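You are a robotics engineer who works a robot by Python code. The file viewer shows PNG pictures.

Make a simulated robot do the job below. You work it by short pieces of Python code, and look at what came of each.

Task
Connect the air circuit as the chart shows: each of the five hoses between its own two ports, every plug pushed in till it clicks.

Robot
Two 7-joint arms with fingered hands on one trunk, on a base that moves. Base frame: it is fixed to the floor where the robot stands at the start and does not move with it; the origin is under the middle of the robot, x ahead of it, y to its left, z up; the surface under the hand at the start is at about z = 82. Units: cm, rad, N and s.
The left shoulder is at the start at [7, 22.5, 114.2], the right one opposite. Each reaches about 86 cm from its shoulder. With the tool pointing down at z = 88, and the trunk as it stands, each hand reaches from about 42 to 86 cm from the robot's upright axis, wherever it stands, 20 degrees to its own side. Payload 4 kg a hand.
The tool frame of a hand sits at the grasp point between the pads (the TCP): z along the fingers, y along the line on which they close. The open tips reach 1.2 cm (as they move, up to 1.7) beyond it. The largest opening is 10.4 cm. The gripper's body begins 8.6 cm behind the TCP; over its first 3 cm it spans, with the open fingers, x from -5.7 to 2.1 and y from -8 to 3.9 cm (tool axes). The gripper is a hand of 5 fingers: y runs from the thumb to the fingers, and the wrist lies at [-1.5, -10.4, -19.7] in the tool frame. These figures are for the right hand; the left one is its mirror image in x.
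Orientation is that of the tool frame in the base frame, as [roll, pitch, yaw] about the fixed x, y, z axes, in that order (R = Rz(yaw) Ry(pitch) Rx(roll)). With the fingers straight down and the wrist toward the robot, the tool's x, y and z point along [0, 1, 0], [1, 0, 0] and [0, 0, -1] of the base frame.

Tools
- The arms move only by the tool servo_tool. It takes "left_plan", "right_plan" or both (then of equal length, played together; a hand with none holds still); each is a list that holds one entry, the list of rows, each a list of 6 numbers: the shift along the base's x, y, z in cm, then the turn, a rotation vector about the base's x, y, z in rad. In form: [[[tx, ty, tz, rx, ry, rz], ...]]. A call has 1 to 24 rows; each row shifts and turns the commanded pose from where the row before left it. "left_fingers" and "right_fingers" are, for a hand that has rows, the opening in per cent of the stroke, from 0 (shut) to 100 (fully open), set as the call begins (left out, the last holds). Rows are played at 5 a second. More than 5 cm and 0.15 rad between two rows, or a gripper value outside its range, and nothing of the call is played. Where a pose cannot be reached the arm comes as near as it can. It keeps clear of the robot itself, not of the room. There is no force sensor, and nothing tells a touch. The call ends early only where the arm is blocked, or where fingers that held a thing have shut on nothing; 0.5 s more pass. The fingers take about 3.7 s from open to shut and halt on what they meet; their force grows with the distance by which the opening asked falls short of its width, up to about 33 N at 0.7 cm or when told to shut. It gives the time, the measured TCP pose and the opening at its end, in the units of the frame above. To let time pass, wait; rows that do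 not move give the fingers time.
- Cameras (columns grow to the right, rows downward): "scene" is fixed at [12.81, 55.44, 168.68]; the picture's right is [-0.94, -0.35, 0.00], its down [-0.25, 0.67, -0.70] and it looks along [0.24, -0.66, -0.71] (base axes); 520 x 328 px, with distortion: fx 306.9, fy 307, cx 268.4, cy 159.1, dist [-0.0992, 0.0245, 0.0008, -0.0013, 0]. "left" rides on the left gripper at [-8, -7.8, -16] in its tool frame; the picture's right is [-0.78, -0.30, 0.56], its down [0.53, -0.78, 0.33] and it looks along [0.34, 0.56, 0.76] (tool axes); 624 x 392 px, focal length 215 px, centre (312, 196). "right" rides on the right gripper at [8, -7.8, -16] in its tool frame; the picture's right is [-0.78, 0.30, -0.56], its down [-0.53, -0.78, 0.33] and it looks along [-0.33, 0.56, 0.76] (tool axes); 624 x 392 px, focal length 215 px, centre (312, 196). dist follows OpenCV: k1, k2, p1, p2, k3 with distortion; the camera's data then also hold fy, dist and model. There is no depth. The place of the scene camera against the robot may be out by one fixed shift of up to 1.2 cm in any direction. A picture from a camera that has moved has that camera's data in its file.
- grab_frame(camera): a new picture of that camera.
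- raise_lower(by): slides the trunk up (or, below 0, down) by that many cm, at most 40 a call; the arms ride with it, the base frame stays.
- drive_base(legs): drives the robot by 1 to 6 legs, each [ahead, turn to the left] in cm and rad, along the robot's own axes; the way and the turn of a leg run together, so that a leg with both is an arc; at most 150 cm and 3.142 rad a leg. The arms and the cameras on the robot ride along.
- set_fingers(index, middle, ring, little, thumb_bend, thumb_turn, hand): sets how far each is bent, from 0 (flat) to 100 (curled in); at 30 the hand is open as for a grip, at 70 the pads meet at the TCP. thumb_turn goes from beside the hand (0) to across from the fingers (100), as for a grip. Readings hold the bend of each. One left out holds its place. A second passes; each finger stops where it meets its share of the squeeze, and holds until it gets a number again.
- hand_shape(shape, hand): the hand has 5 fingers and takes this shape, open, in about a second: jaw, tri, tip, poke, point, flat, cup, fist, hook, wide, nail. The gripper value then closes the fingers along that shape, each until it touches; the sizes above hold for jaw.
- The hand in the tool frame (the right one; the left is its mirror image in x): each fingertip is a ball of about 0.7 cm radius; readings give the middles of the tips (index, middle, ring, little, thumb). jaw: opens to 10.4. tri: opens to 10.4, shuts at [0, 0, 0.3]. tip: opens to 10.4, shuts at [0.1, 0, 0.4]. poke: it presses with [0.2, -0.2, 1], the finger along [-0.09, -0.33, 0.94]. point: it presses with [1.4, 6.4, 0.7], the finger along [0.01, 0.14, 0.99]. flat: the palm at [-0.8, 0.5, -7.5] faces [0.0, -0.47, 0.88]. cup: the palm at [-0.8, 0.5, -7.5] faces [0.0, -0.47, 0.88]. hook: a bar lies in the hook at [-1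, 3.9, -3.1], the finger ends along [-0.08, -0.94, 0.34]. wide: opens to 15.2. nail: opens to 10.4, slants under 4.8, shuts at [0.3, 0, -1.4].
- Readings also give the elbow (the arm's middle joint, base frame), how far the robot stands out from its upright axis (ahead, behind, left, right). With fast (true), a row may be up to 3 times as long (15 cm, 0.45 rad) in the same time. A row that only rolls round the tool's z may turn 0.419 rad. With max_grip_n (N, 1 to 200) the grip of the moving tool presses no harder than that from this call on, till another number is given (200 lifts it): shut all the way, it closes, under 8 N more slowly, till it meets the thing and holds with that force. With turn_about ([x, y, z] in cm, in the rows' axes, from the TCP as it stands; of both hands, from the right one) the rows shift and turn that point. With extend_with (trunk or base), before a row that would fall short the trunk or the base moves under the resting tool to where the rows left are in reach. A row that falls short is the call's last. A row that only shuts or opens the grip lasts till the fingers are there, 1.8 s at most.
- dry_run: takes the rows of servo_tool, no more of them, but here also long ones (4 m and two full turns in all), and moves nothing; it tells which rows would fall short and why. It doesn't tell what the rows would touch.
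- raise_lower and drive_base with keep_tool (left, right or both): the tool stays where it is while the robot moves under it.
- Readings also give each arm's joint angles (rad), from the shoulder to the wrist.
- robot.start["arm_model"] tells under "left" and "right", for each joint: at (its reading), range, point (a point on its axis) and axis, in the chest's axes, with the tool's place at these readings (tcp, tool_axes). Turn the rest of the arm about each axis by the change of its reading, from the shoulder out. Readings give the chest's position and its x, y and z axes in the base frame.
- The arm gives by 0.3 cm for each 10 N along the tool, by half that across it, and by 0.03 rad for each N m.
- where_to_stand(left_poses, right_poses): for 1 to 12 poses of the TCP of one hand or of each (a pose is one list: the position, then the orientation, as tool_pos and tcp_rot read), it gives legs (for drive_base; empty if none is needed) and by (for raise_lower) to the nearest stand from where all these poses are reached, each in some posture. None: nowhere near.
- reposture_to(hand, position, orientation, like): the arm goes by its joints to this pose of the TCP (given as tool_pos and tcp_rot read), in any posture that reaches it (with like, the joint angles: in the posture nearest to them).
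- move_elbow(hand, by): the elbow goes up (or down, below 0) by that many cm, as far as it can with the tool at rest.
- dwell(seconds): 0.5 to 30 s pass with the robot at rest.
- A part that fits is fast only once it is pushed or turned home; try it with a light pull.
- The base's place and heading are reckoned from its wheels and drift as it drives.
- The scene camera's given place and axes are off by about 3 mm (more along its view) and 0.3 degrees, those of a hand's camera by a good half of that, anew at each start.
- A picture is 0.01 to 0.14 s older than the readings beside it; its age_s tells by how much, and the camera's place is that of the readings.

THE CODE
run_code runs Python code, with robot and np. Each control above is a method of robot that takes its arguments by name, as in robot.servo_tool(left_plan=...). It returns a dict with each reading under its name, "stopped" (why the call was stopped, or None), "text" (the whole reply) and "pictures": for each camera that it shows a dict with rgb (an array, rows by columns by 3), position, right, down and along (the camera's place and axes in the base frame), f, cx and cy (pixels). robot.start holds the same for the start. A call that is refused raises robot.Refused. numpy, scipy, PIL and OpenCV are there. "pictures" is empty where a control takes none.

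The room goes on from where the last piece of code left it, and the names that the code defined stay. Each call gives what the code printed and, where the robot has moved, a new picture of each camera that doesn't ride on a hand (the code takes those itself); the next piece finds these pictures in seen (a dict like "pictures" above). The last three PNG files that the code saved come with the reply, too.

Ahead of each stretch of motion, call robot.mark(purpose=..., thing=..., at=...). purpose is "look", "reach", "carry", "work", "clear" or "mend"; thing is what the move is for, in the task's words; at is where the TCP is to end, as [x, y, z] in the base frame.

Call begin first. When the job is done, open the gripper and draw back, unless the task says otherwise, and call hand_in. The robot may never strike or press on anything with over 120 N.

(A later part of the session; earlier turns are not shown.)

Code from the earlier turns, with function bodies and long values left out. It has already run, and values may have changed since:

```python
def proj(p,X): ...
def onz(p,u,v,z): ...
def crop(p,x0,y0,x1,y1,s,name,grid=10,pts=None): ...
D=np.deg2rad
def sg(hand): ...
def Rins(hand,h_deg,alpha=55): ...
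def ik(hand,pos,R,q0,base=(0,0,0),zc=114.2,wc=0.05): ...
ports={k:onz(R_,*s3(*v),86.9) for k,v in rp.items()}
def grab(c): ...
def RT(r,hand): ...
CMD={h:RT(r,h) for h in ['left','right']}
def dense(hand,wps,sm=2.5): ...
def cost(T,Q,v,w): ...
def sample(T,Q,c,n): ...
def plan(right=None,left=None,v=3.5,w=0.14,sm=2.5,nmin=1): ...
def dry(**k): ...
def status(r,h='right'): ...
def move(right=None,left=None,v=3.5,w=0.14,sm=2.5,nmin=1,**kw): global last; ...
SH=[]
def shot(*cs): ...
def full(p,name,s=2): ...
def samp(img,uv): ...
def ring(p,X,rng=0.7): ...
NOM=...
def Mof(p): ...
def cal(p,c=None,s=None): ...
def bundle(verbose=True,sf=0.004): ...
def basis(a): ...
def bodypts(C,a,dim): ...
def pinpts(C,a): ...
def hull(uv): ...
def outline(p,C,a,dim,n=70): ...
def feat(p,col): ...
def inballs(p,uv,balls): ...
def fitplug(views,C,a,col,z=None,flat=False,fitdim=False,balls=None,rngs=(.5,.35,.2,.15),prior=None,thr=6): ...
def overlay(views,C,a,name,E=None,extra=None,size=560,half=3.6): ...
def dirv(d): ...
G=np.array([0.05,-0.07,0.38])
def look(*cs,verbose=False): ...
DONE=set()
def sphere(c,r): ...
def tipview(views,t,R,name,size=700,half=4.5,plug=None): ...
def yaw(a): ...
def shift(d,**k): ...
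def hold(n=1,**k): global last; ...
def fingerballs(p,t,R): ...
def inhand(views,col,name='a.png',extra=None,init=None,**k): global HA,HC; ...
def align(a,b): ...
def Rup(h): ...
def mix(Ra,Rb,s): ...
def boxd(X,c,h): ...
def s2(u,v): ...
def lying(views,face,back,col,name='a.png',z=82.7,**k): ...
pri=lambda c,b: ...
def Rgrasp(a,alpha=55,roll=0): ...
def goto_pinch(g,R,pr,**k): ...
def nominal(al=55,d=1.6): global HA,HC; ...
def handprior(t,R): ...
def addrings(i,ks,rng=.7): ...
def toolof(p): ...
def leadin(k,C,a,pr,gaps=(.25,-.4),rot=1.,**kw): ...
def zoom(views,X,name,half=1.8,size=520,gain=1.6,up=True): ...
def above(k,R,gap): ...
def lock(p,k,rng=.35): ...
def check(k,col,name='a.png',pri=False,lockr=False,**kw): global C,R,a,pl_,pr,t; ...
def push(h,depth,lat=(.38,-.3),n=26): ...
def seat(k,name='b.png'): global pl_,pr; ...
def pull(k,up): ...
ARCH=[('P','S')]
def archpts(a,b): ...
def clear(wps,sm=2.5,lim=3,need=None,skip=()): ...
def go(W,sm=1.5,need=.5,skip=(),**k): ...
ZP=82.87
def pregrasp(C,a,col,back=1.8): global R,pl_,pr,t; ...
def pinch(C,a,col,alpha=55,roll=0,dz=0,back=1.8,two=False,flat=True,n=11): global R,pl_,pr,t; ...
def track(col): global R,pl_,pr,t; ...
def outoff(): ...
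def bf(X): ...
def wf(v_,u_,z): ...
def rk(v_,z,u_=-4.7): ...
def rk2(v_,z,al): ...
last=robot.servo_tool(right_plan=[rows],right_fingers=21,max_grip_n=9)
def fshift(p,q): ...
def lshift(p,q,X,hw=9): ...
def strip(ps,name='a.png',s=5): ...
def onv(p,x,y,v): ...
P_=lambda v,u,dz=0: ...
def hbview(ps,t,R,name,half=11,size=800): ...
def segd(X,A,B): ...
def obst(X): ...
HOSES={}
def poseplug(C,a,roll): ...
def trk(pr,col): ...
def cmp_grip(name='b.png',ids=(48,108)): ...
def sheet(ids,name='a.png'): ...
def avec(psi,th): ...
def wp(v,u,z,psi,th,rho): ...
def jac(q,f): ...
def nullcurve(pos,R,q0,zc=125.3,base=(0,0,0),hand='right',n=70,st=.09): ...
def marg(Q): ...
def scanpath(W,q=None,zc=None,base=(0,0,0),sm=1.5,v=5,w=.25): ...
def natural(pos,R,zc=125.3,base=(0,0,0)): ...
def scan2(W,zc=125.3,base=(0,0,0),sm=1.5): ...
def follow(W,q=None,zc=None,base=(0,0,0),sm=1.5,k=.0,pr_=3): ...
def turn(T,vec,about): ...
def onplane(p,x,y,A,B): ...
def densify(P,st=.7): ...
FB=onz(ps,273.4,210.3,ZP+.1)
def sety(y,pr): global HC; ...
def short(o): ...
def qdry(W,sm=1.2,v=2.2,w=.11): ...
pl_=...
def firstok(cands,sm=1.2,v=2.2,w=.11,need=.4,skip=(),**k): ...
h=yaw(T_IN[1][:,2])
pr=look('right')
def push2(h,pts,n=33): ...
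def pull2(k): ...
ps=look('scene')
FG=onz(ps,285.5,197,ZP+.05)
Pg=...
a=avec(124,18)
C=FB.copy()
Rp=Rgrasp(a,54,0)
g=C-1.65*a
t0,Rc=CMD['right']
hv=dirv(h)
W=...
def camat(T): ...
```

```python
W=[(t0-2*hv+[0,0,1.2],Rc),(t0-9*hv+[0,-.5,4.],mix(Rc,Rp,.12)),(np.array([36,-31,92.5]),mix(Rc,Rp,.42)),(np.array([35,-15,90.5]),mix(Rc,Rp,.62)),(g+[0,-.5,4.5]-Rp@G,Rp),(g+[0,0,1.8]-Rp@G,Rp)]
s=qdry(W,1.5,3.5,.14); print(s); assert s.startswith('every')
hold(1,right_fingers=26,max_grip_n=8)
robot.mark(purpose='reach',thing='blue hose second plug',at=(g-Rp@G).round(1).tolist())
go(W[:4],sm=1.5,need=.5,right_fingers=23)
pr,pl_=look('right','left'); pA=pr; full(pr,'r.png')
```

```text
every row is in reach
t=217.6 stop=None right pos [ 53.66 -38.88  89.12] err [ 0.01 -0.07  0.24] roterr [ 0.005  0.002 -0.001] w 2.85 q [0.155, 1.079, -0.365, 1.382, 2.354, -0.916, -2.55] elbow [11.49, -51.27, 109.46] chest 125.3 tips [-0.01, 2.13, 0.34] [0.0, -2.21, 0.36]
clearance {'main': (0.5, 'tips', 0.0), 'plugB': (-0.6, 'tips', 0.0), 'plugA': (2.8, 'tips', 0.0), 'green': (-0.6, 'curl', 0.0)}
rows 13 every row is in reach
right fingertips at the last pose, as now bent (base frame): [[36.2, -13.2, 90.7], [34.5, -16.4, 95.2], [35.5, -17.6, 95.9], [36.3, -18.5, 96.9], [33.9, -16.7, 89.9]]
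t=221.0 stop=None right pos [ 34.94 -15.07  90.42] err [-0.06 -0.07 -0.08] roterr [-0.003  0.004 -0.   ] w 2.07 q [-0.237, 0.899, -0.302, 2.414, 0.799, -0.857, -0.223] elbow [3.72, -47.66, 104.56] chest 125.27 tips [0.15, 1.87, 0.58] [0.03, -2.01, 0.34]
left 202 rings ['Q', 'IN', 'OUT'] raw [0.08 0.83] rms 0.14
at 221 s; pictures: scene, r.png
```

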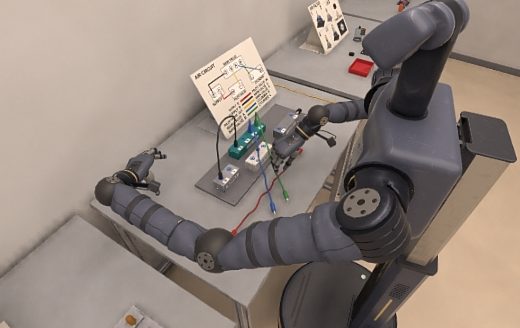

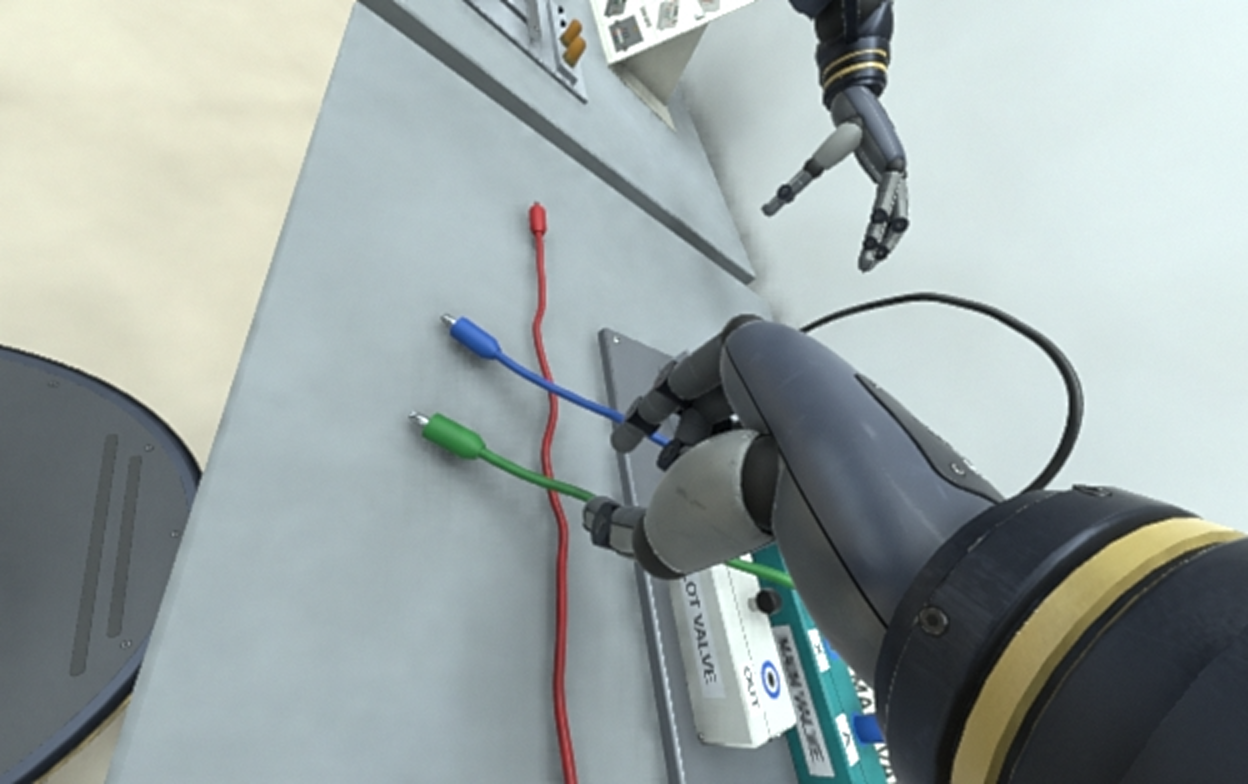

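```python
ZT=82.12
def ontable(c,b):
    th=-b[2]; return np.array([(min(c[2]-.7*np.sqrt(1-th*th),c[2]-1.2*th-.25)-ZT)/.08]*3)
def resting(views,f,b,col,name='a.png',th=10):
    A_=onz(views[0],*f,82.85);B_=onz(views[0],*b,82.85+3*np.sin(D(th)))
    C,a,E=fitplug(views[:1],A_,A_-B_,col,prior=ontable)
    C,a,E=fitplug(views,C,a,col,prior=ontable); overlay(views,C,a,name,E); print('pitch',np.degrees(-np.arcsin(a[2])).round(1)); return C,a
Cb,ab=resting([pr],s2(458,326),s2(497,355),'blue'); Cg,ag=resting([pr],s2(429,426),s2(482,451),'green','b.png')
print(proj(ps,Cb).round(1),proj(ps,Cb-3*ab).round(1),proj(ps,Cg).round(1),proj(ps,Cg-3*ag).round(1))
Rp=Rgrasp(avec(yaw(ab),12),54,0); g=Cb-1.65*ab
W=[(g+[0,-1,4.5]-Rp@G,mix(CMD['right'][1],Rp,.93)),(g+[0,0,1.9]-Rp@G,Rp)]
go(W,sm=1.2,need=.5,right_fingers=20)
pr=look('right'); t,R=toolof(pr)
Cb,ab,E=fitplug([pr],Cb,ab,'blue',prior=ontable,balls=[fingerballs(pr,t,R)])
Cb,ab,E=fitplug([pr,pA],Cb,ab,'blue',balls=[fingerballs(pr,t,R),[]]); overlay([pr,pA],Cb,ab,'a.png',E)
Cg,ag,E=fitplug([pr,pA],Cg,ag,'green'); overlay([pr,pA],Cg,ag,'b.png',E); full(pr,'r.png')
print('pinch',t+R@G,'goal',Cb-1.65*ab,'reading',RT(last,'right')[0]+R@G)
```

```text
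blue face [33.1  -2.73 82.85] axis [-0.495  0.777 -0.389] yaw 122.5 n [53] med 0.09 
blue face [33.1  -2.74 82.86] axis [-0.481  0.78  -0.4  ] yaw 121.7 n [52] med 0.08 
pitch 23.6
green face [30.56 -9.52 82.98] axis [-0.541  0.683 -0.491] yaw 128.3 n [53] med 0.06 
green face [30.57 -9.53 82.99] axis [-0.531  0.684 -0.5  ] yaw 127.8 n [53] med 0.05 
pitch 30.0
[271.2 207.8] [269.6 199.4] [284.5 194.8] [282.2 186.7]
clearance {'table': (2.5, 'tips', 0.94), 'blue': (1.4, 'curl', 0.94)}
rows 7 every row is in reach
right fingertips at the last pose, as now bent (base frame): [[35.5, -2.9, 85.5], [35.1, -6.7, 89.8], [35.8, -8.3, 89.9], [36.5, -9.6, 90.1], [32.3, -5.1, 85.6]]
t=222.8 stop=None right pos [33.95 -4.22 85.94] err [-0.11 -0.06  0.19] roterr [-0.002  0.005 -0.006] w 1.94 q [-0.084, 0.44, -0.476, 2.215, 0.637, -1.201, 0.262] elbow [6.18, -35.99, 95.03] chest 125.34 tips [0.09, 1.8, 0.6] [0.01, -1.91, 0.32]
blue face [32.95 -2.79 82.94] axis [-0.478  0.744 -0.467] yaw 122.7 n [34] med 0.09 
blue face [32.94 -2.79 83.  ] axis [-0.537  0.765 -0.356] yaw 125.1 n [34, 53] med 0.09 
green face [30.44 -9.45 82.98] axis [-0.635  0.667 -0.391] yaw 133.6 n [52, 52] med 0.14 
pinch [33.875 -3.981 85.697] goal [33.826 -4.052 83.583] reading [33.784 -4.085 85.614]
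at 223 s; pictures: scene, a.png, b.png, r.png
```

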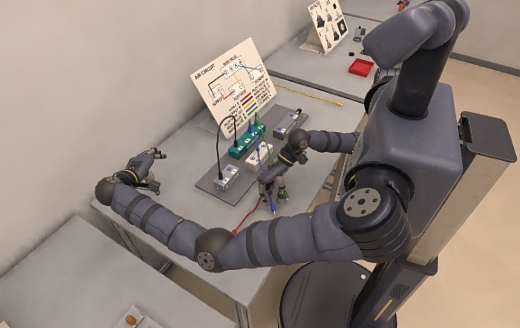

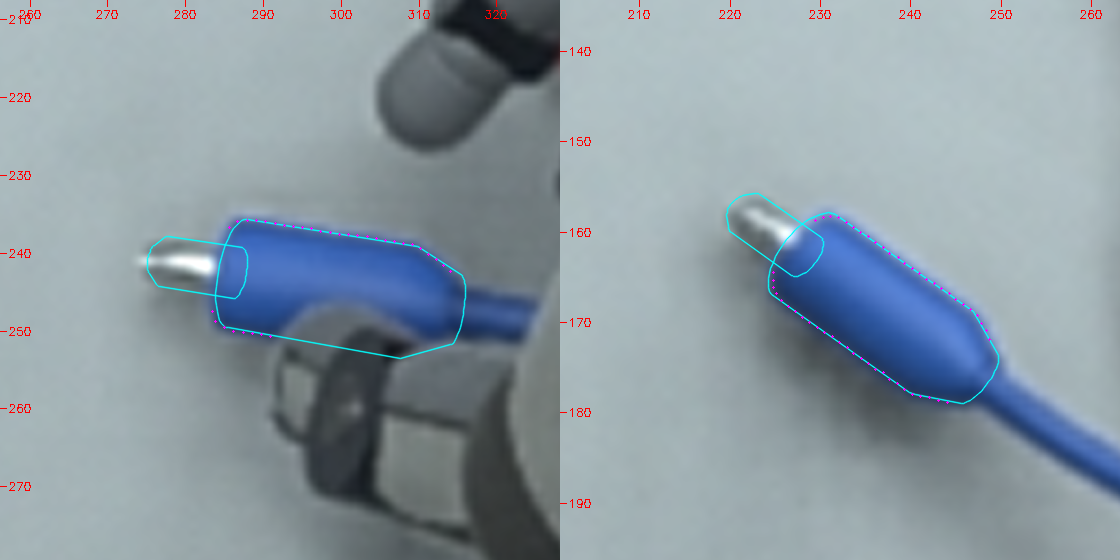

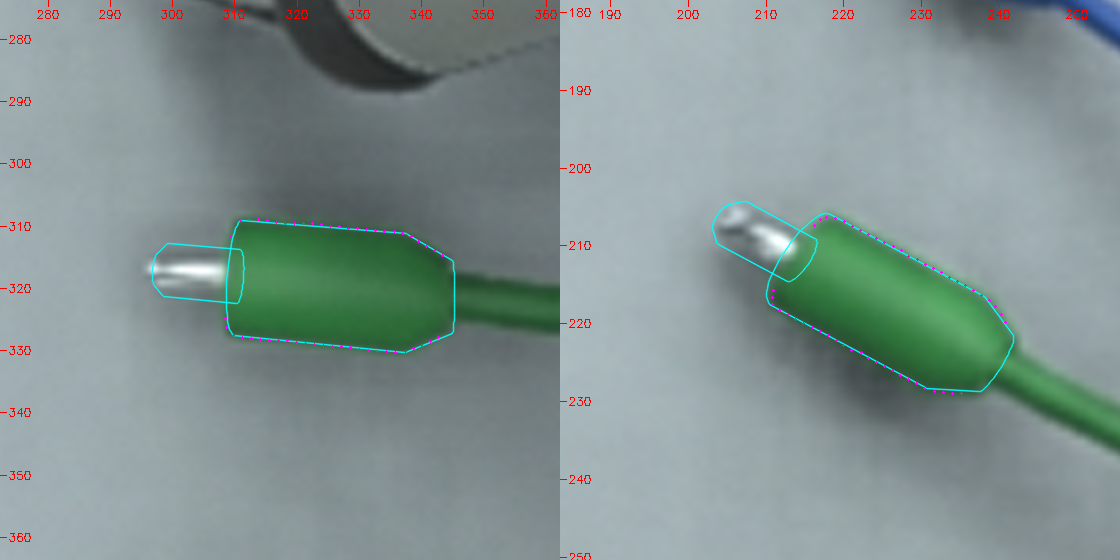

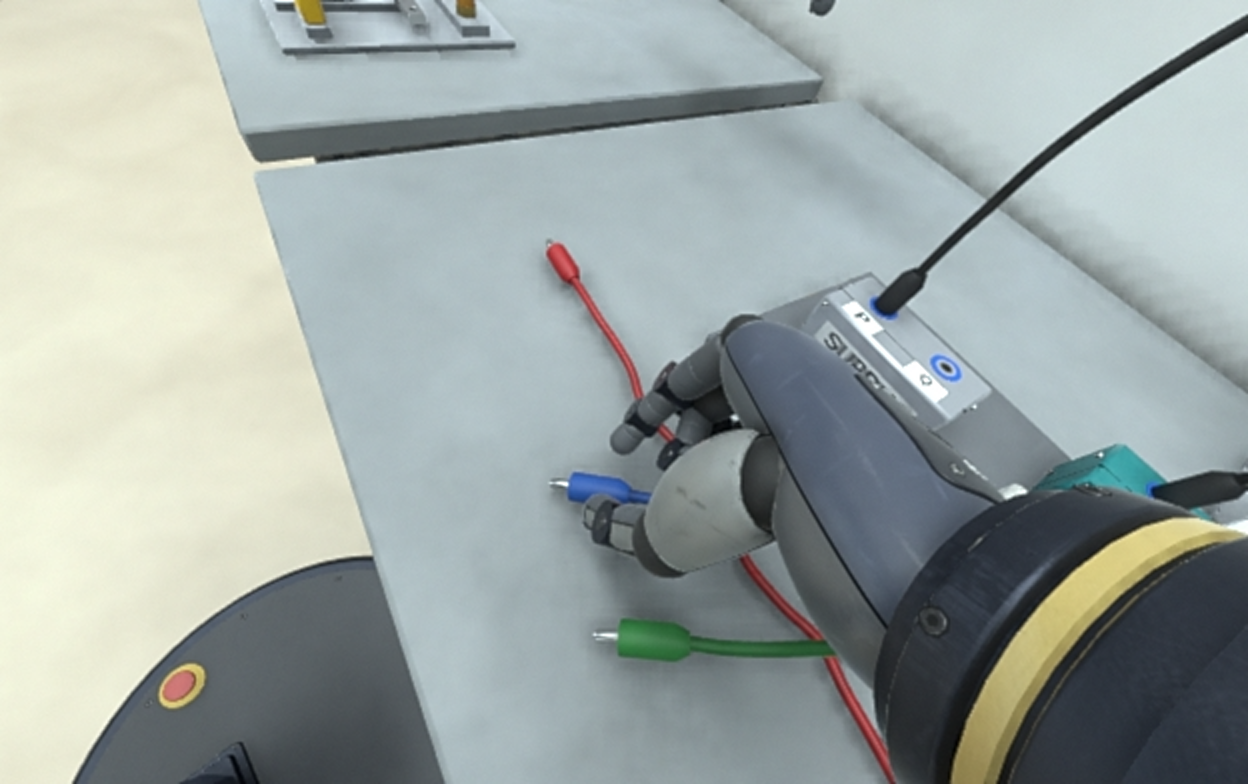

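```python
Rp=Rgrasp(ab,54,0); g=Cb-1.68*ab+[0,0,-.08]-.1*Rp[:,1]
goto_pinch(g,Rp,pr,v=.7)
pr=look('right'); i1=len(SH)-1; t,R=toolof(pr); tr=RT(last,'right')[0]; print('pinch cam',(t+R@G).round(2),'reading',(tr+R@G).round(2),'goal',g.round(2))
HC=R.T@(Cb-[0,0,.06]-t); HA=R.T@ab; C,a=trk(pr,'blue'); print('e',outoff(),'mid',(R.T@(C-1.68*a-t)).round(2))
tipview([pr],t,R,'a.png',plug=(C,a))
```

```text
t=224.1 stop=None right pos [34.   -4.18 83.8 ] err [0.08 0.08 0.21] roterr [ 0.003 -0.    -0.007] w 1.94 q [-0.077, 0.436, -0.565, 2.201, 0.476, -1.194, 0.206] elbow [6.45, -35.62, 94.8] chest 125.33 tips [0.09, 1.8, 0.6] [0.01, -1.91, 0.32]
pinch cam [33.94 -3.96 83.49] reading [33.86 -4.1  83.45] goal [33.76 -4.13 83.51]
blue face [33.08 -2.6  82.91] axis [-0.544  0.76  -0.356] yaw 125.6 n [47] med 0.07 
image: face [288.2  230.91] was [288.11 233.23] mid [303.54 235.12] was [303.52 237.62]
e -0.03306389959694355 mid [0.09 0.02 0.37]
at 224 s; pictures: scene, a.png
```

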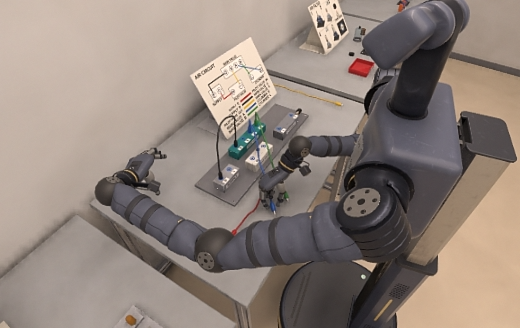

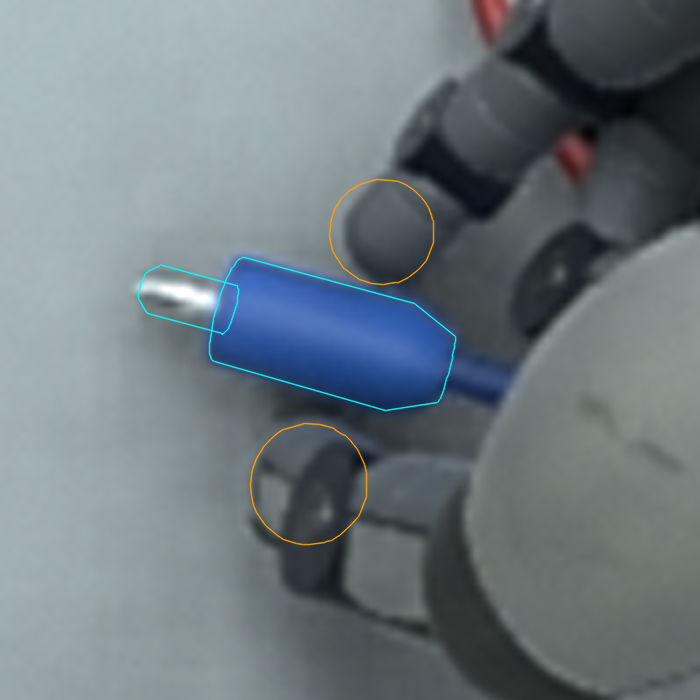

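```python
def pol(k,r,az,z,psi,th,rho):
    b=bf(ports[k]+r*dirv(az)); return wp(b[0],b[1],z,psi,th,rho)
HC=R.T@(C-t); HA=R.T@a
def mk(): return [[pol('A',33.5,126,85.5,125,29,6),pol('A',27,143,89.5,134,56,40),pol('A',23,183,92,165,78,38),pol('A',21.5,222,92,200,89,0),wp(0,-11,91.1,200,90,-5)],
       [pol('A',33.5,126,85.5,125,29,10),pol('A',26,143,89.5,130,54,55),pol('A',22,183,92,160,78,58),pol('A',21.3,222,92,200,89,8),wp(0,-11,91.1,200,90,-3)]]
hb=HOSES.pop('blue')
for W in mk(): clear(W,sm=1.5); print(qdry(W,1.5))
hold(1,right_fingers=0,max_grip_n=7); pr=look('right'); C,a=trk(pr,'blue'); sheet([i1,len(SH)-1,183,48])
```

```text
clearance {'table': (0.3, 'tips', 0.0), 'green': (1.4, 'tips', 0.18)}
every row is in reach
clearance {'table': (0.3, 'tips', 0.0), 'green': (1.4, 'tips', 0.21)}
every row is in reach
t=225.4 stop=None right pos [33.83 -4.32 83.73] err [-0.09 -0.06  0.14] roterr [ 0.003 -0.    -0.007] w 0.86 q [-0.08, 0.436, -0.565, 2.203, 0.476, -1.192, 0.206] elbow [6.45, -35.62, 94.8] chest 125.33 tips [0.13, 1.15, 0.37] [-0.03, -1.38, 0.34]
blue face [32.86 -2.91 82.86] axis [-0.568  0.743 -0.355] yaw 127.4 n [24] med 0.07 
image: face [287.24 232.65] was [288.2  230.91] mid [302.79 236.45] was [303.54 235.12]
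at 225 s; pictures: scene, a.png
```

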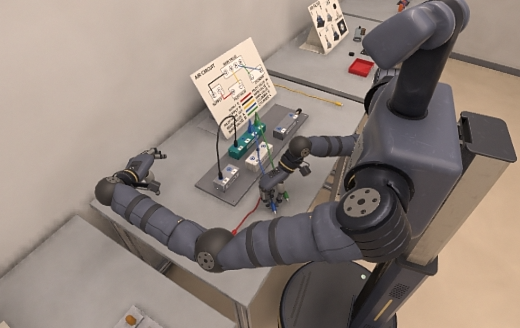

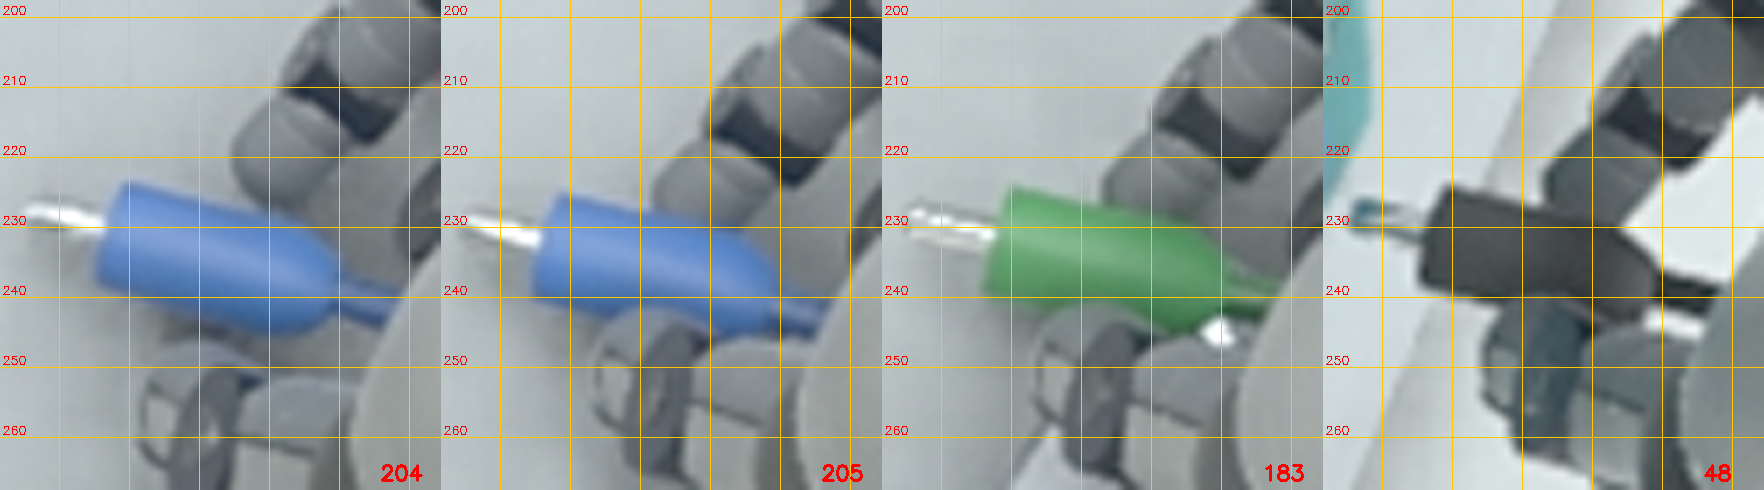

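```python
t,R=toolof(pr); HC=R.T@(C-t); HA=R.T@a; sety(-.07,pr)
cands=[[pol('A',32.5,126,87,125,29,6),pol('A',26.5,141,91,134,55,rho1),pol('A',22.5,183,92.3,165,78,rho2),pol('A',21.5,222,92,200,89,0),wp(0,-11,91.,200,90,-5)] for rho1,rho2 in ((40,38),(55,52))]
robot.mark(purpose='carry',thing='blue hose second plug',at=(ports['R']+[0,0,4]).round(1).tolist())
if firstok(cands,sm=1.5,v=2.3,w=.11,right_fingers=0,max_grip_n=13):
    check('R','blue',lockr=True); sheet([205,len(SH)-2],'c.png')
```

```text
e 0.1
clearance {'table': (0.3, 'tips', 0.0), 'green': (2.6, 'thumb', 0.0)}
every row is in reach
t=232.1 stop=None right pos [ 41.86 -50.47  91.79] err [ 0.01 -0.03  0.27] roterr [-0.003  0.005 -0.   ] w 0.68 q [-0.042, 1.585, -0.714, 1.34, 0.0, 1.114, -0.175] elbow [8.67, -55.6, 124.37] chest 125.34 tips [0.1, 1.11, 0.55] [0.11, -1.27, 0.27]
left 207 rings ['Q', 'IN', 'OUT'] raw [0.3  0.64] rms 0.08
lock right R score 26 shift [ 0.08 -0.07  0.05]
blue face [ 42.   -50.3   89.64] axis [-0.086 -0.007 -0.996] yaw -175.5 n [13, 19] med 0.08 
in tool: face [ 1.56 -0.1   1.41] axis [ 0.853 -0.024  0.521] alpha 58.6 pinch behind face 1.83 off [ 0.05 -0.02 -0.08] | tip [ 41.9  -50.31  88.45]
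>> tip-port [-0.32  0.09  1.12] face gap 2.31 tilt [-4.9 -0.4] tool-cmd [-0.06  0.1   0.22]
at 232 s; pictures: scene, a.png, b.png, c.png
```

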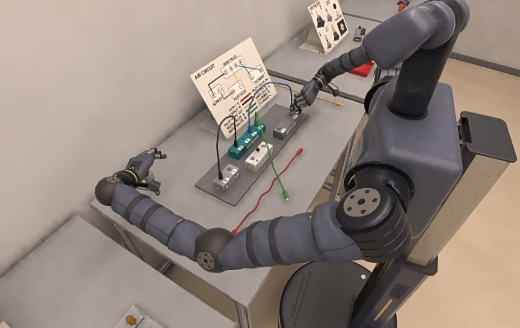

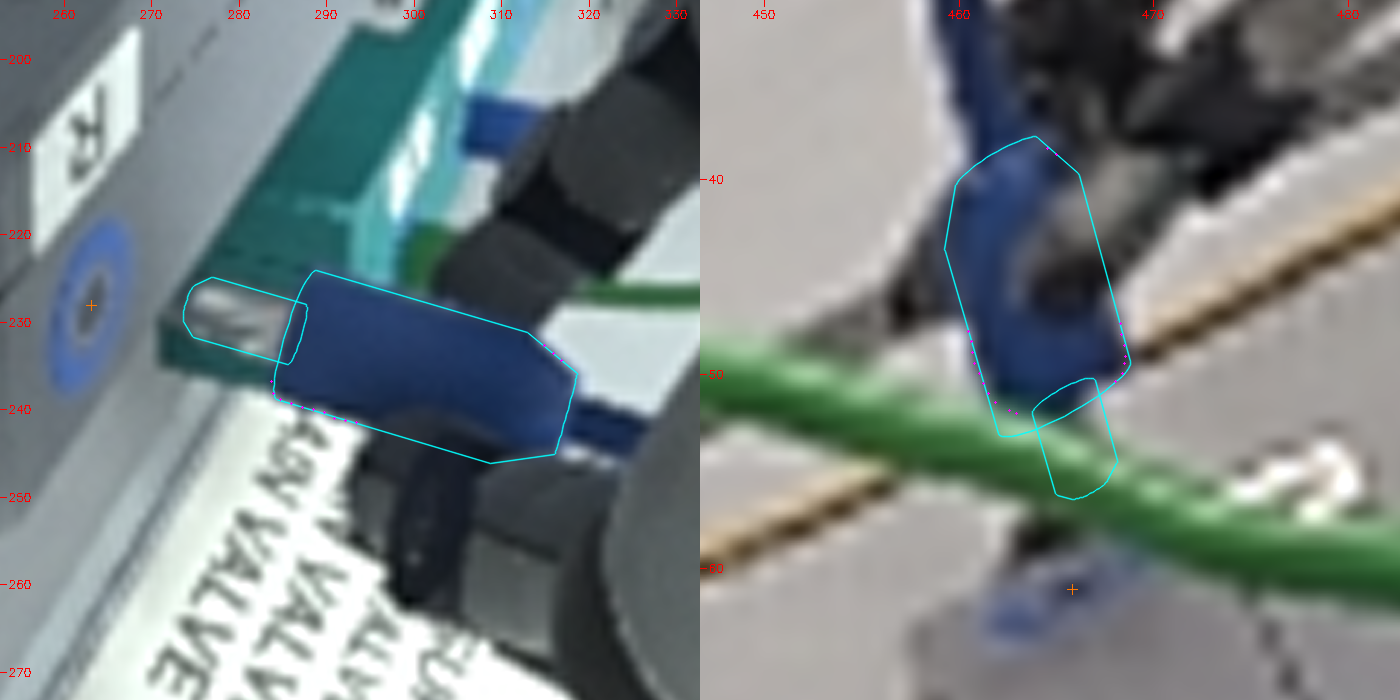

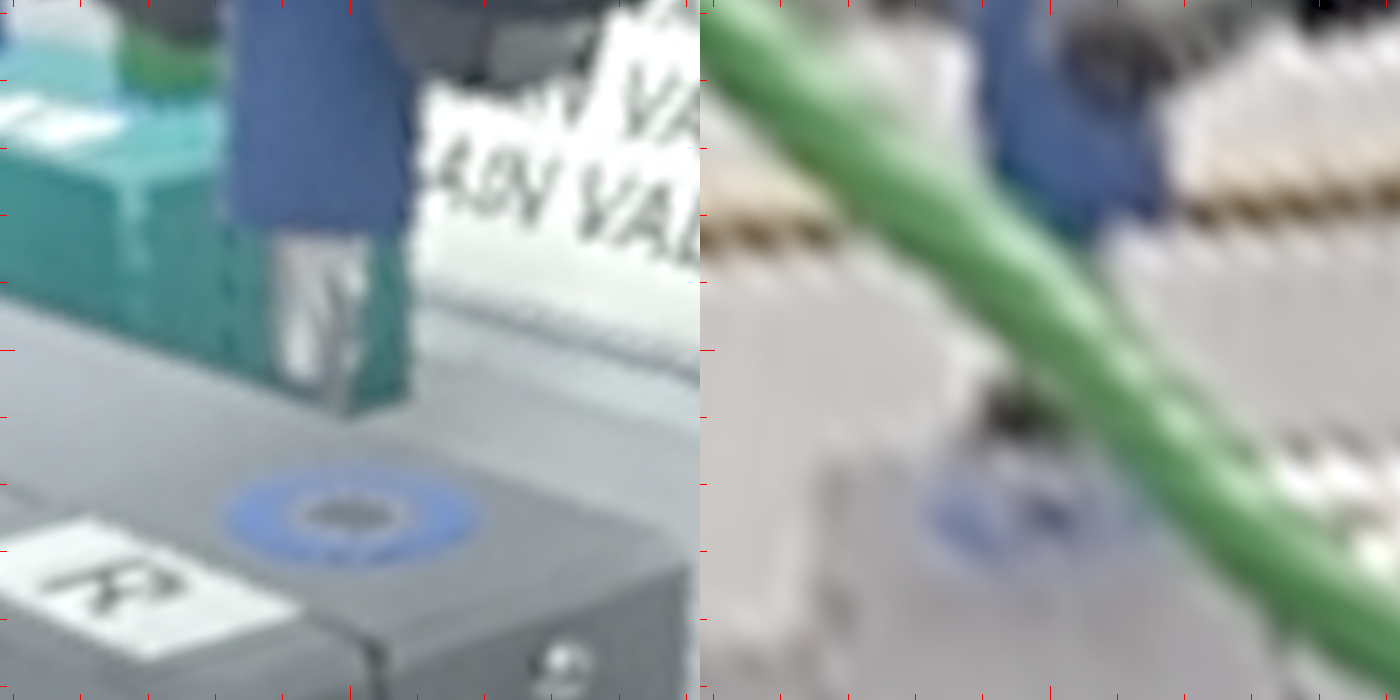

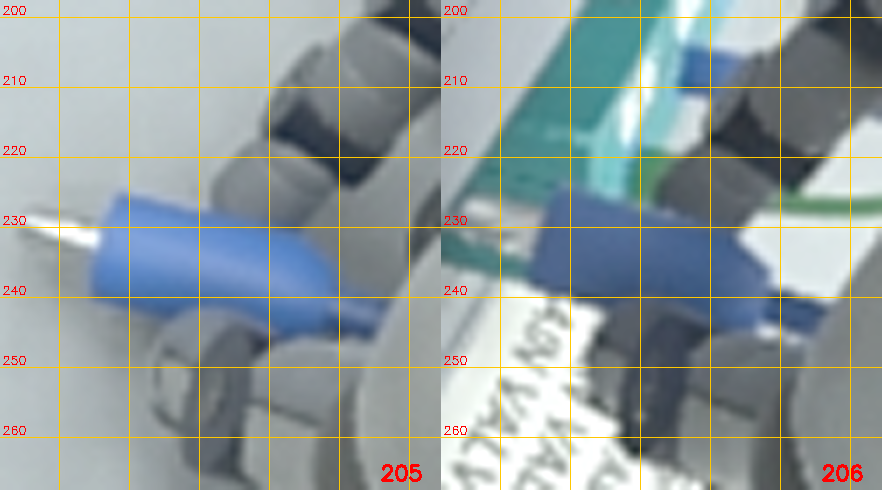

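```python
robot.mark(purpose='work',thing='blue hose plug into cylinder R',at=(ports['R']+[0,0,1.7]).round(1).tolist())
leadin('R',C,a,pr,gaps=(.2,-.5),rot=.8); T_IN=CMD['right']
check('R','blue')
```

```text
t=233.9 stop=None right pos [ 41.94 -50.43  90.04] err [-0.01  0.11  0.15] roterr [ 0.003 -0.001  0.002] w 0.52 q [-0.045, 1.518, -0.721, 1.283, 0.023, 1.136, -0.278] elbow [8.34, -55.2, 122.3] chest 125.34 tips [0.08, 0.95, 0.44] [-0.02, -1.31, 0.32]
left 209 rings ['Q', 'IN'] raw [0.33 0.58] rms 0.03
blue face [ 42.23 -50.28  88.22] axis [-0.034 -0.036 -0.999] yaw -133.5 n [12, 13] med 0.07 
in tool: face [ 1.45 -0.12  1.29] axis [ 0.869 -0.057  0.491] alpha 60.5 pinch behind face 1.67 off [ 0.05 -0.05 -0.1 ] | tip [ 42.19 -50.33  87.02]
>> tip-port [-0.03  0.07 -0.31] face gap 0.89 tilt [-2.  -2.1] tool-cmd [-0.05  0.22  0.25]
at 234 s; pictures: scene, a.png, b.png
```

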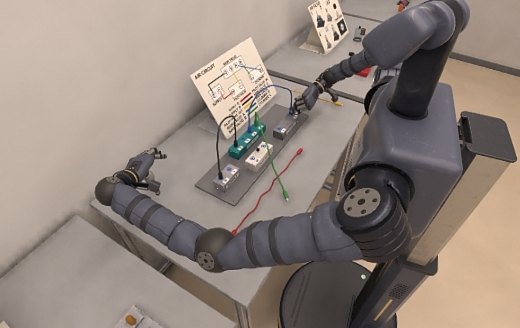

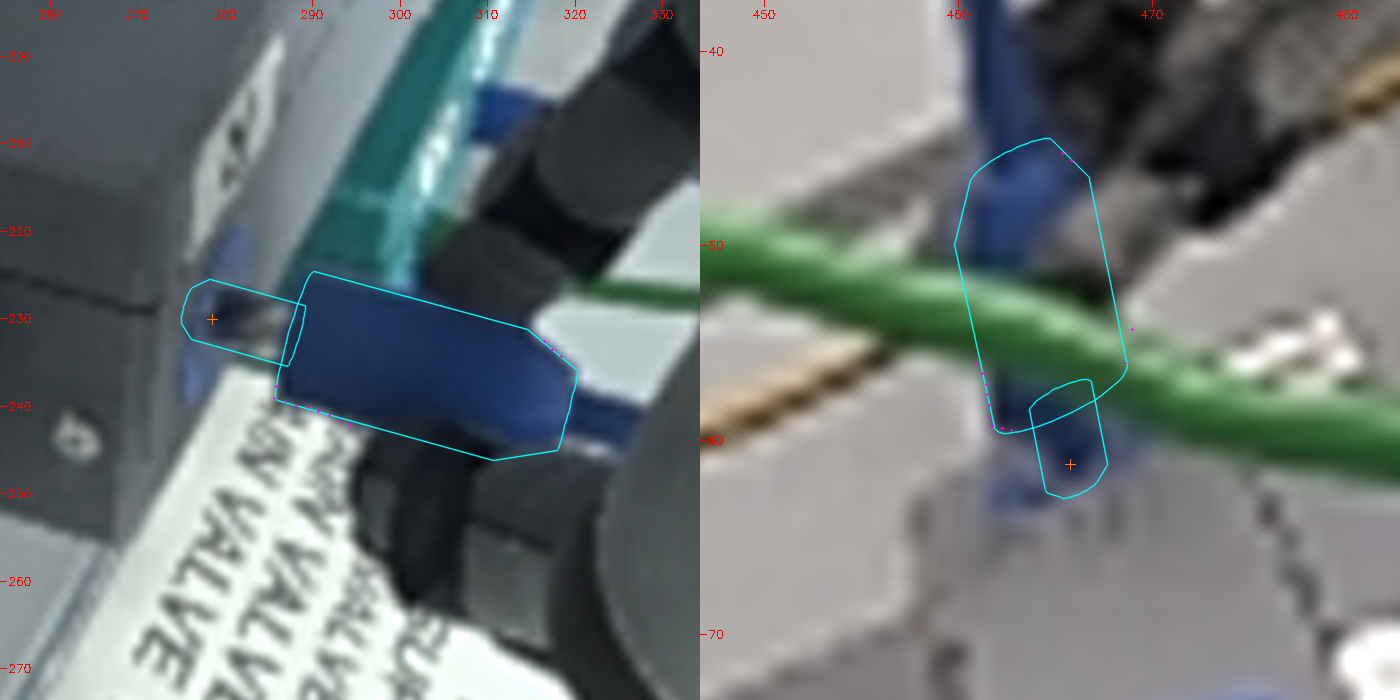

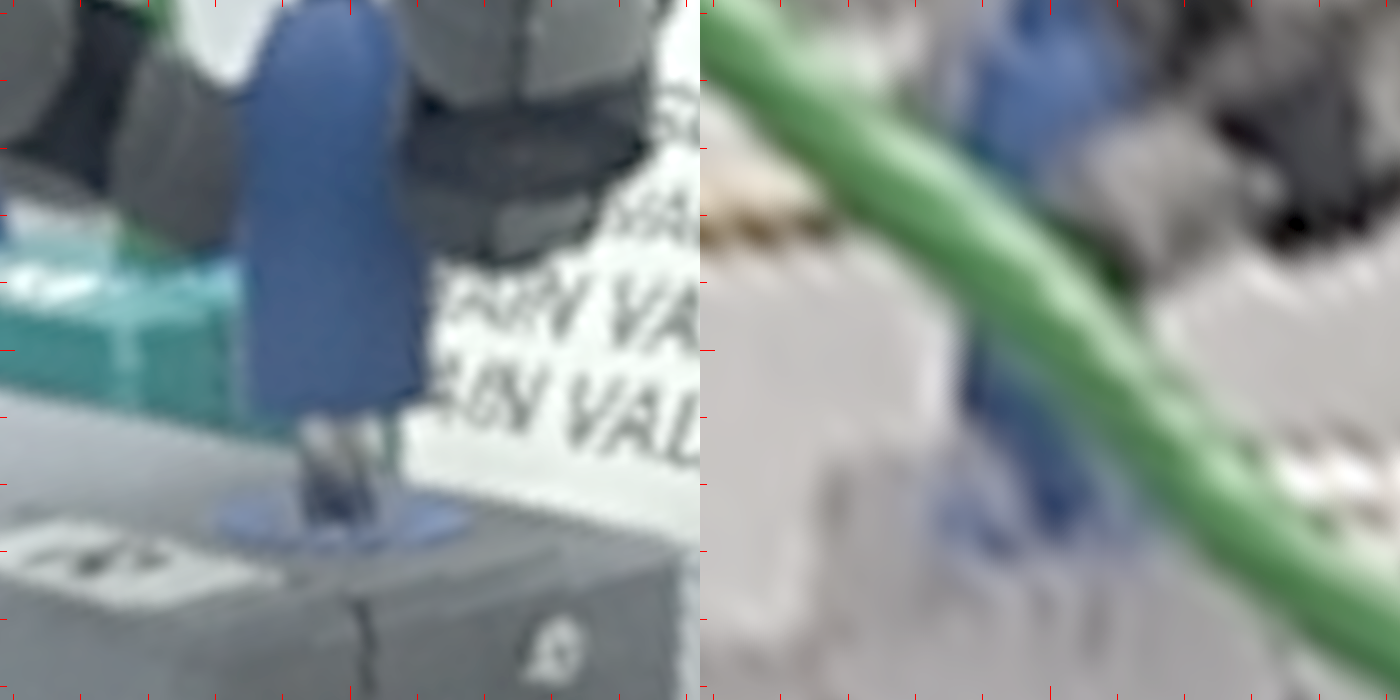

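```python
h=yaw(T_IN[1][:,2])
push2(h,[(-.05,-.15,-.55)],n=18); push2(h,[(.08,-.8,-1.5)],n=32); seat('R')
```

```text
t=237.5 stop=None right pos [ 41.74 -50.55  89.46] err [-0.2   0.15  0.12] roterr [ 0.    -0.004  0.002] w 0.54 q [-0.042, 1.499, -0.719, 1.264, 0.007, 1.141, -0.276] elbow [8.19, -55.11, 121.54] chest 125.34 tips [0.18, 0.86, 0.41] [0.06, -1.18, 0.19]
t=239.4 stop=None right pos [ 42.1  -51.12  88.82] err [-0.14  0.33  0.98] roterr [ 0.011 -0.01   0.006] w 0.54 q [-0.005, 1.44, -0.71, 1.185, -0.052, 1.19, -0.251] elbow [8.42, -54.95, 120.02] chest 125.37 tips [0.01, 1.69, 0.54] [-0.2, -0.54, 0.01]
left 211 rings ['Q', 'IN'] raw [-0.36  0.17] rms 0.2
tool-cmd [-0.28  0.51  0.87] pinch-port [ 0.05 -0.53  1.14]
at 239 s; pictures: scene, b.png
```

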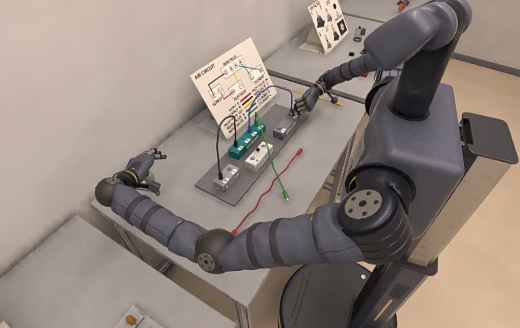

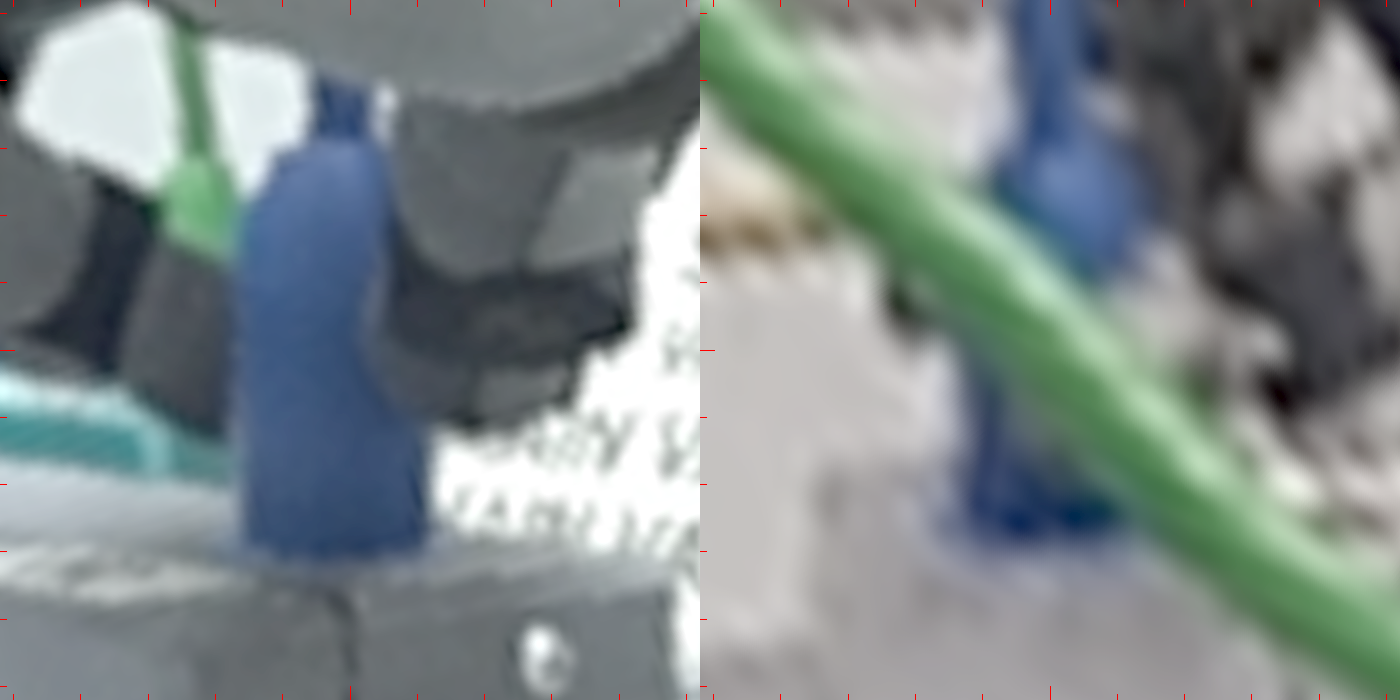

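```python
pull2('R'); DONE.add('R'); ARCH.append(('A','R'))
Rp=Rgrasp(ag,53,0); g=Cg-1.68*ag; t0,Rc=CMD['right']; hv=dirv(h)
W=[(t0-2.2*hv+[0,0,1.2],Rc),(t0-6.5*hv+[0,3,3.],mix(Rc,Rp,.12)),(np.array([34.5,-30,90.5]),mix(Rc,Rp,.5)),(g+[1,-3,4]-Rp@G,mix(Rc,Rp,.93)),(g+[0,0,1.8]-Rp@G,Rp)]
clear(W,sm=1.5); print(qdry(W,1.5,3.5,.14)); full(pl_,'l.png')
```

```text
t=241.0 stop=None right pos [ 41.91 -50.73  89.5 ] err [-0.09  0.05 -0.02] roterr [0.003 0.004 0.003] w 0.39 q [-0.044, 1.503, -0.717, 1.265, 0.007, 1.141, -0.272] elbow [8.14, -55.25, 121.6] chest 125.26 tips [0.12, 1.3, 0.6] [0.18, -1.23, 0.33]
left 213 rings ['Q', 'IN'] raw [ 0.06 -1.1 ] rms 0.08
tool-cmd [-0.07  0.24  0.07] pinch-port [ 0.02 -0.13  2.01]
clearance {'table': (2.5, 'tips', 0.98), 'cyl': (1.4, 'tips', 0.0), 'plugR': (-0.3, 'tips', 0.0), 'hoseAR': (0.0, 'curl', 0.0), 'green': (0.5, 'tips', 0.98)}
every row is in reach
at 241 s; pictures: scene, b.png, l.png
```

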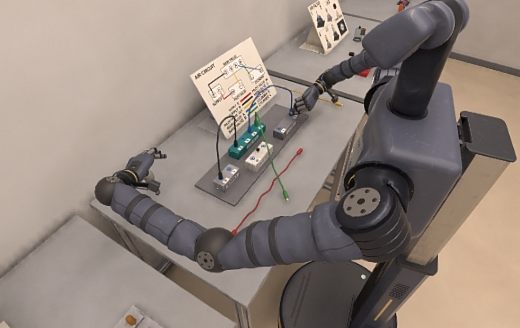

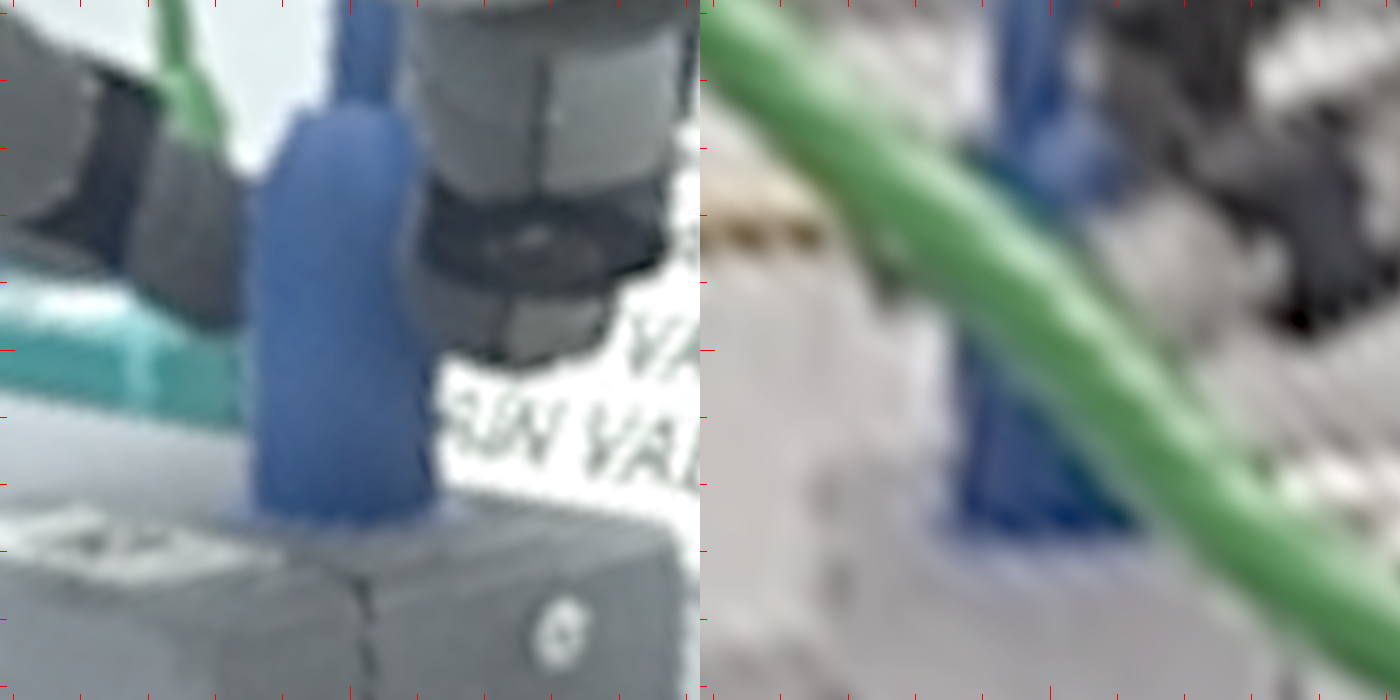

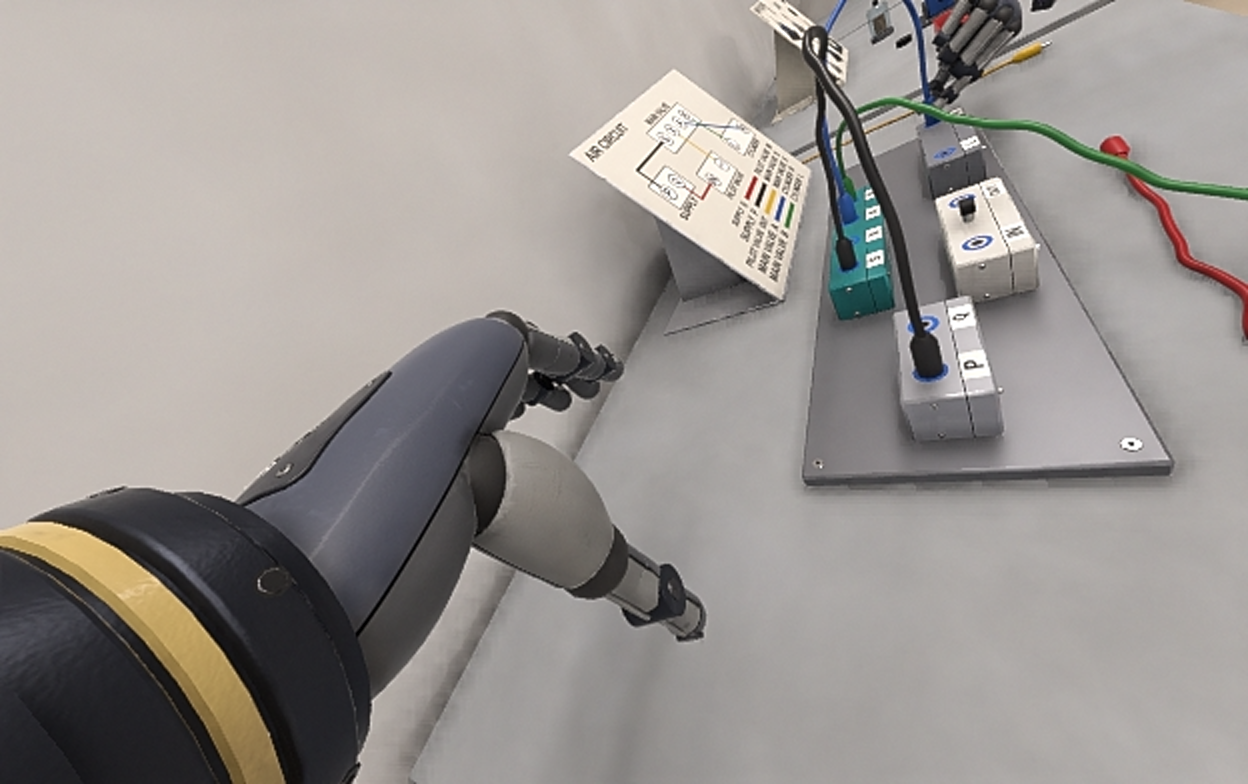

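```python
Pg=[ports['B'],ports['B']+[0,0,3]]+[onplane(pl_,*s2(*q),ports['B'],Cg) for q in [(843,130),(888,102),(960,120),(1040,128),(1100,157),(1170,184),(1245,192)]]+[Cg-3*ag,Cg]
print(np.round(Pg,1)); HOSES['green']=densify(Pg[:-1])
W[2]=(np.array([33.5,-30,91]),W[2][1]); W[3]=(g+[0,-3,4.5]-Rp@G,W[3][1])
clear(W,sm=1.5,need=.2); s=qdry(W,1.5,3.5,.14); assert s.startswith('every'),s
hold(1,right_fingers=26,max_grip_n=8)
robot.mark(purpose='reach',thing='green hose second plug',at=(g-Rp@G).round(1).tolist())
move(right=W,sm=1.5,right_fingers=22)
pr=look('right'); t,R=toolof(pr)
C,a,E=fitplug([pr],Cg,ag,'green',z=Cg[2]-1.2*ag[2],prior=lambda c,b:np.array([(b[2]-ag[2])/.01]*3),balls=[fingerballs(pr,t,R)])
print('pinch',t+R@G,'goal',C-1.68*a,'reading',RT(last,'right')[0]+R@G); tipview([pr],t,R,'a.png',plug=(C,a))
```

```text
[[ 53.8 -38.2  87.3]
 [ 53.8 -38.2  90.3]
 [ 52.7 -36.9  95.4]
 [ 49.2 -32.5  96.9]
 [ 45.4 -27.9  93.9]
 [ 42.  -23.6  92.2]
 [ 39.8 -21.   89.4]
 [ 37.6 -18.2  87.1]
 [ 35.6 -15.8  86.3]
 [ 32.3 -11.4  84.2]
 [ 30.4  -9.4  83. ]]
clearance {'table': (2.5, 'tips', 0.98), 'cyl': (1.4, 'tips', 0.0), 'plugR': (-0.3, 'tips', 0.0), 'hoseAR': (0.0, 'curl', 0.0), 'green': (1.1, 'tips', 0.98)}
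t=242.5 stop=None right pos [ 42.02 -50.76  89.68] err [0.02 0.02 0.16] roterr [ 0.003 -0.002  0.001] w 2.9 q [-0.044, 1.504, -0.716, 1.265, 0.009, 1.143, -0.272] elbow [8.14, -55.25, 121.6] chest 125.41 tips [0.01, 2.1, 0.4] [-0.06, -2.1, 0.32]
t=246.2 stop=None right pos [ 31.65 -10.4   85.86] err [-0.01  0.22  0.06] roterr [-0.002  0.004 -0.003] w 2.1 q [0.0, 0.826, -0.621, 2.306, 0.761, -1.038, 0.22] elbow [8.52, -46.08, 102.21] chest 125.38 tips [0.03, 1.83, 0.4] [0.0, -1.93, 0.28]
green face [30.43 -9.4  82.98] axis [-0.642  0.66  -0.391] yaw 134.2 n [36] med 0.02 
pinch [ 31.5   -10.251  85.647] goal [ 31.507 -10.505  83.64 ] reading [ 31.501 -10.346  85.504]
at 246 s; pictures: scene, a.png
```

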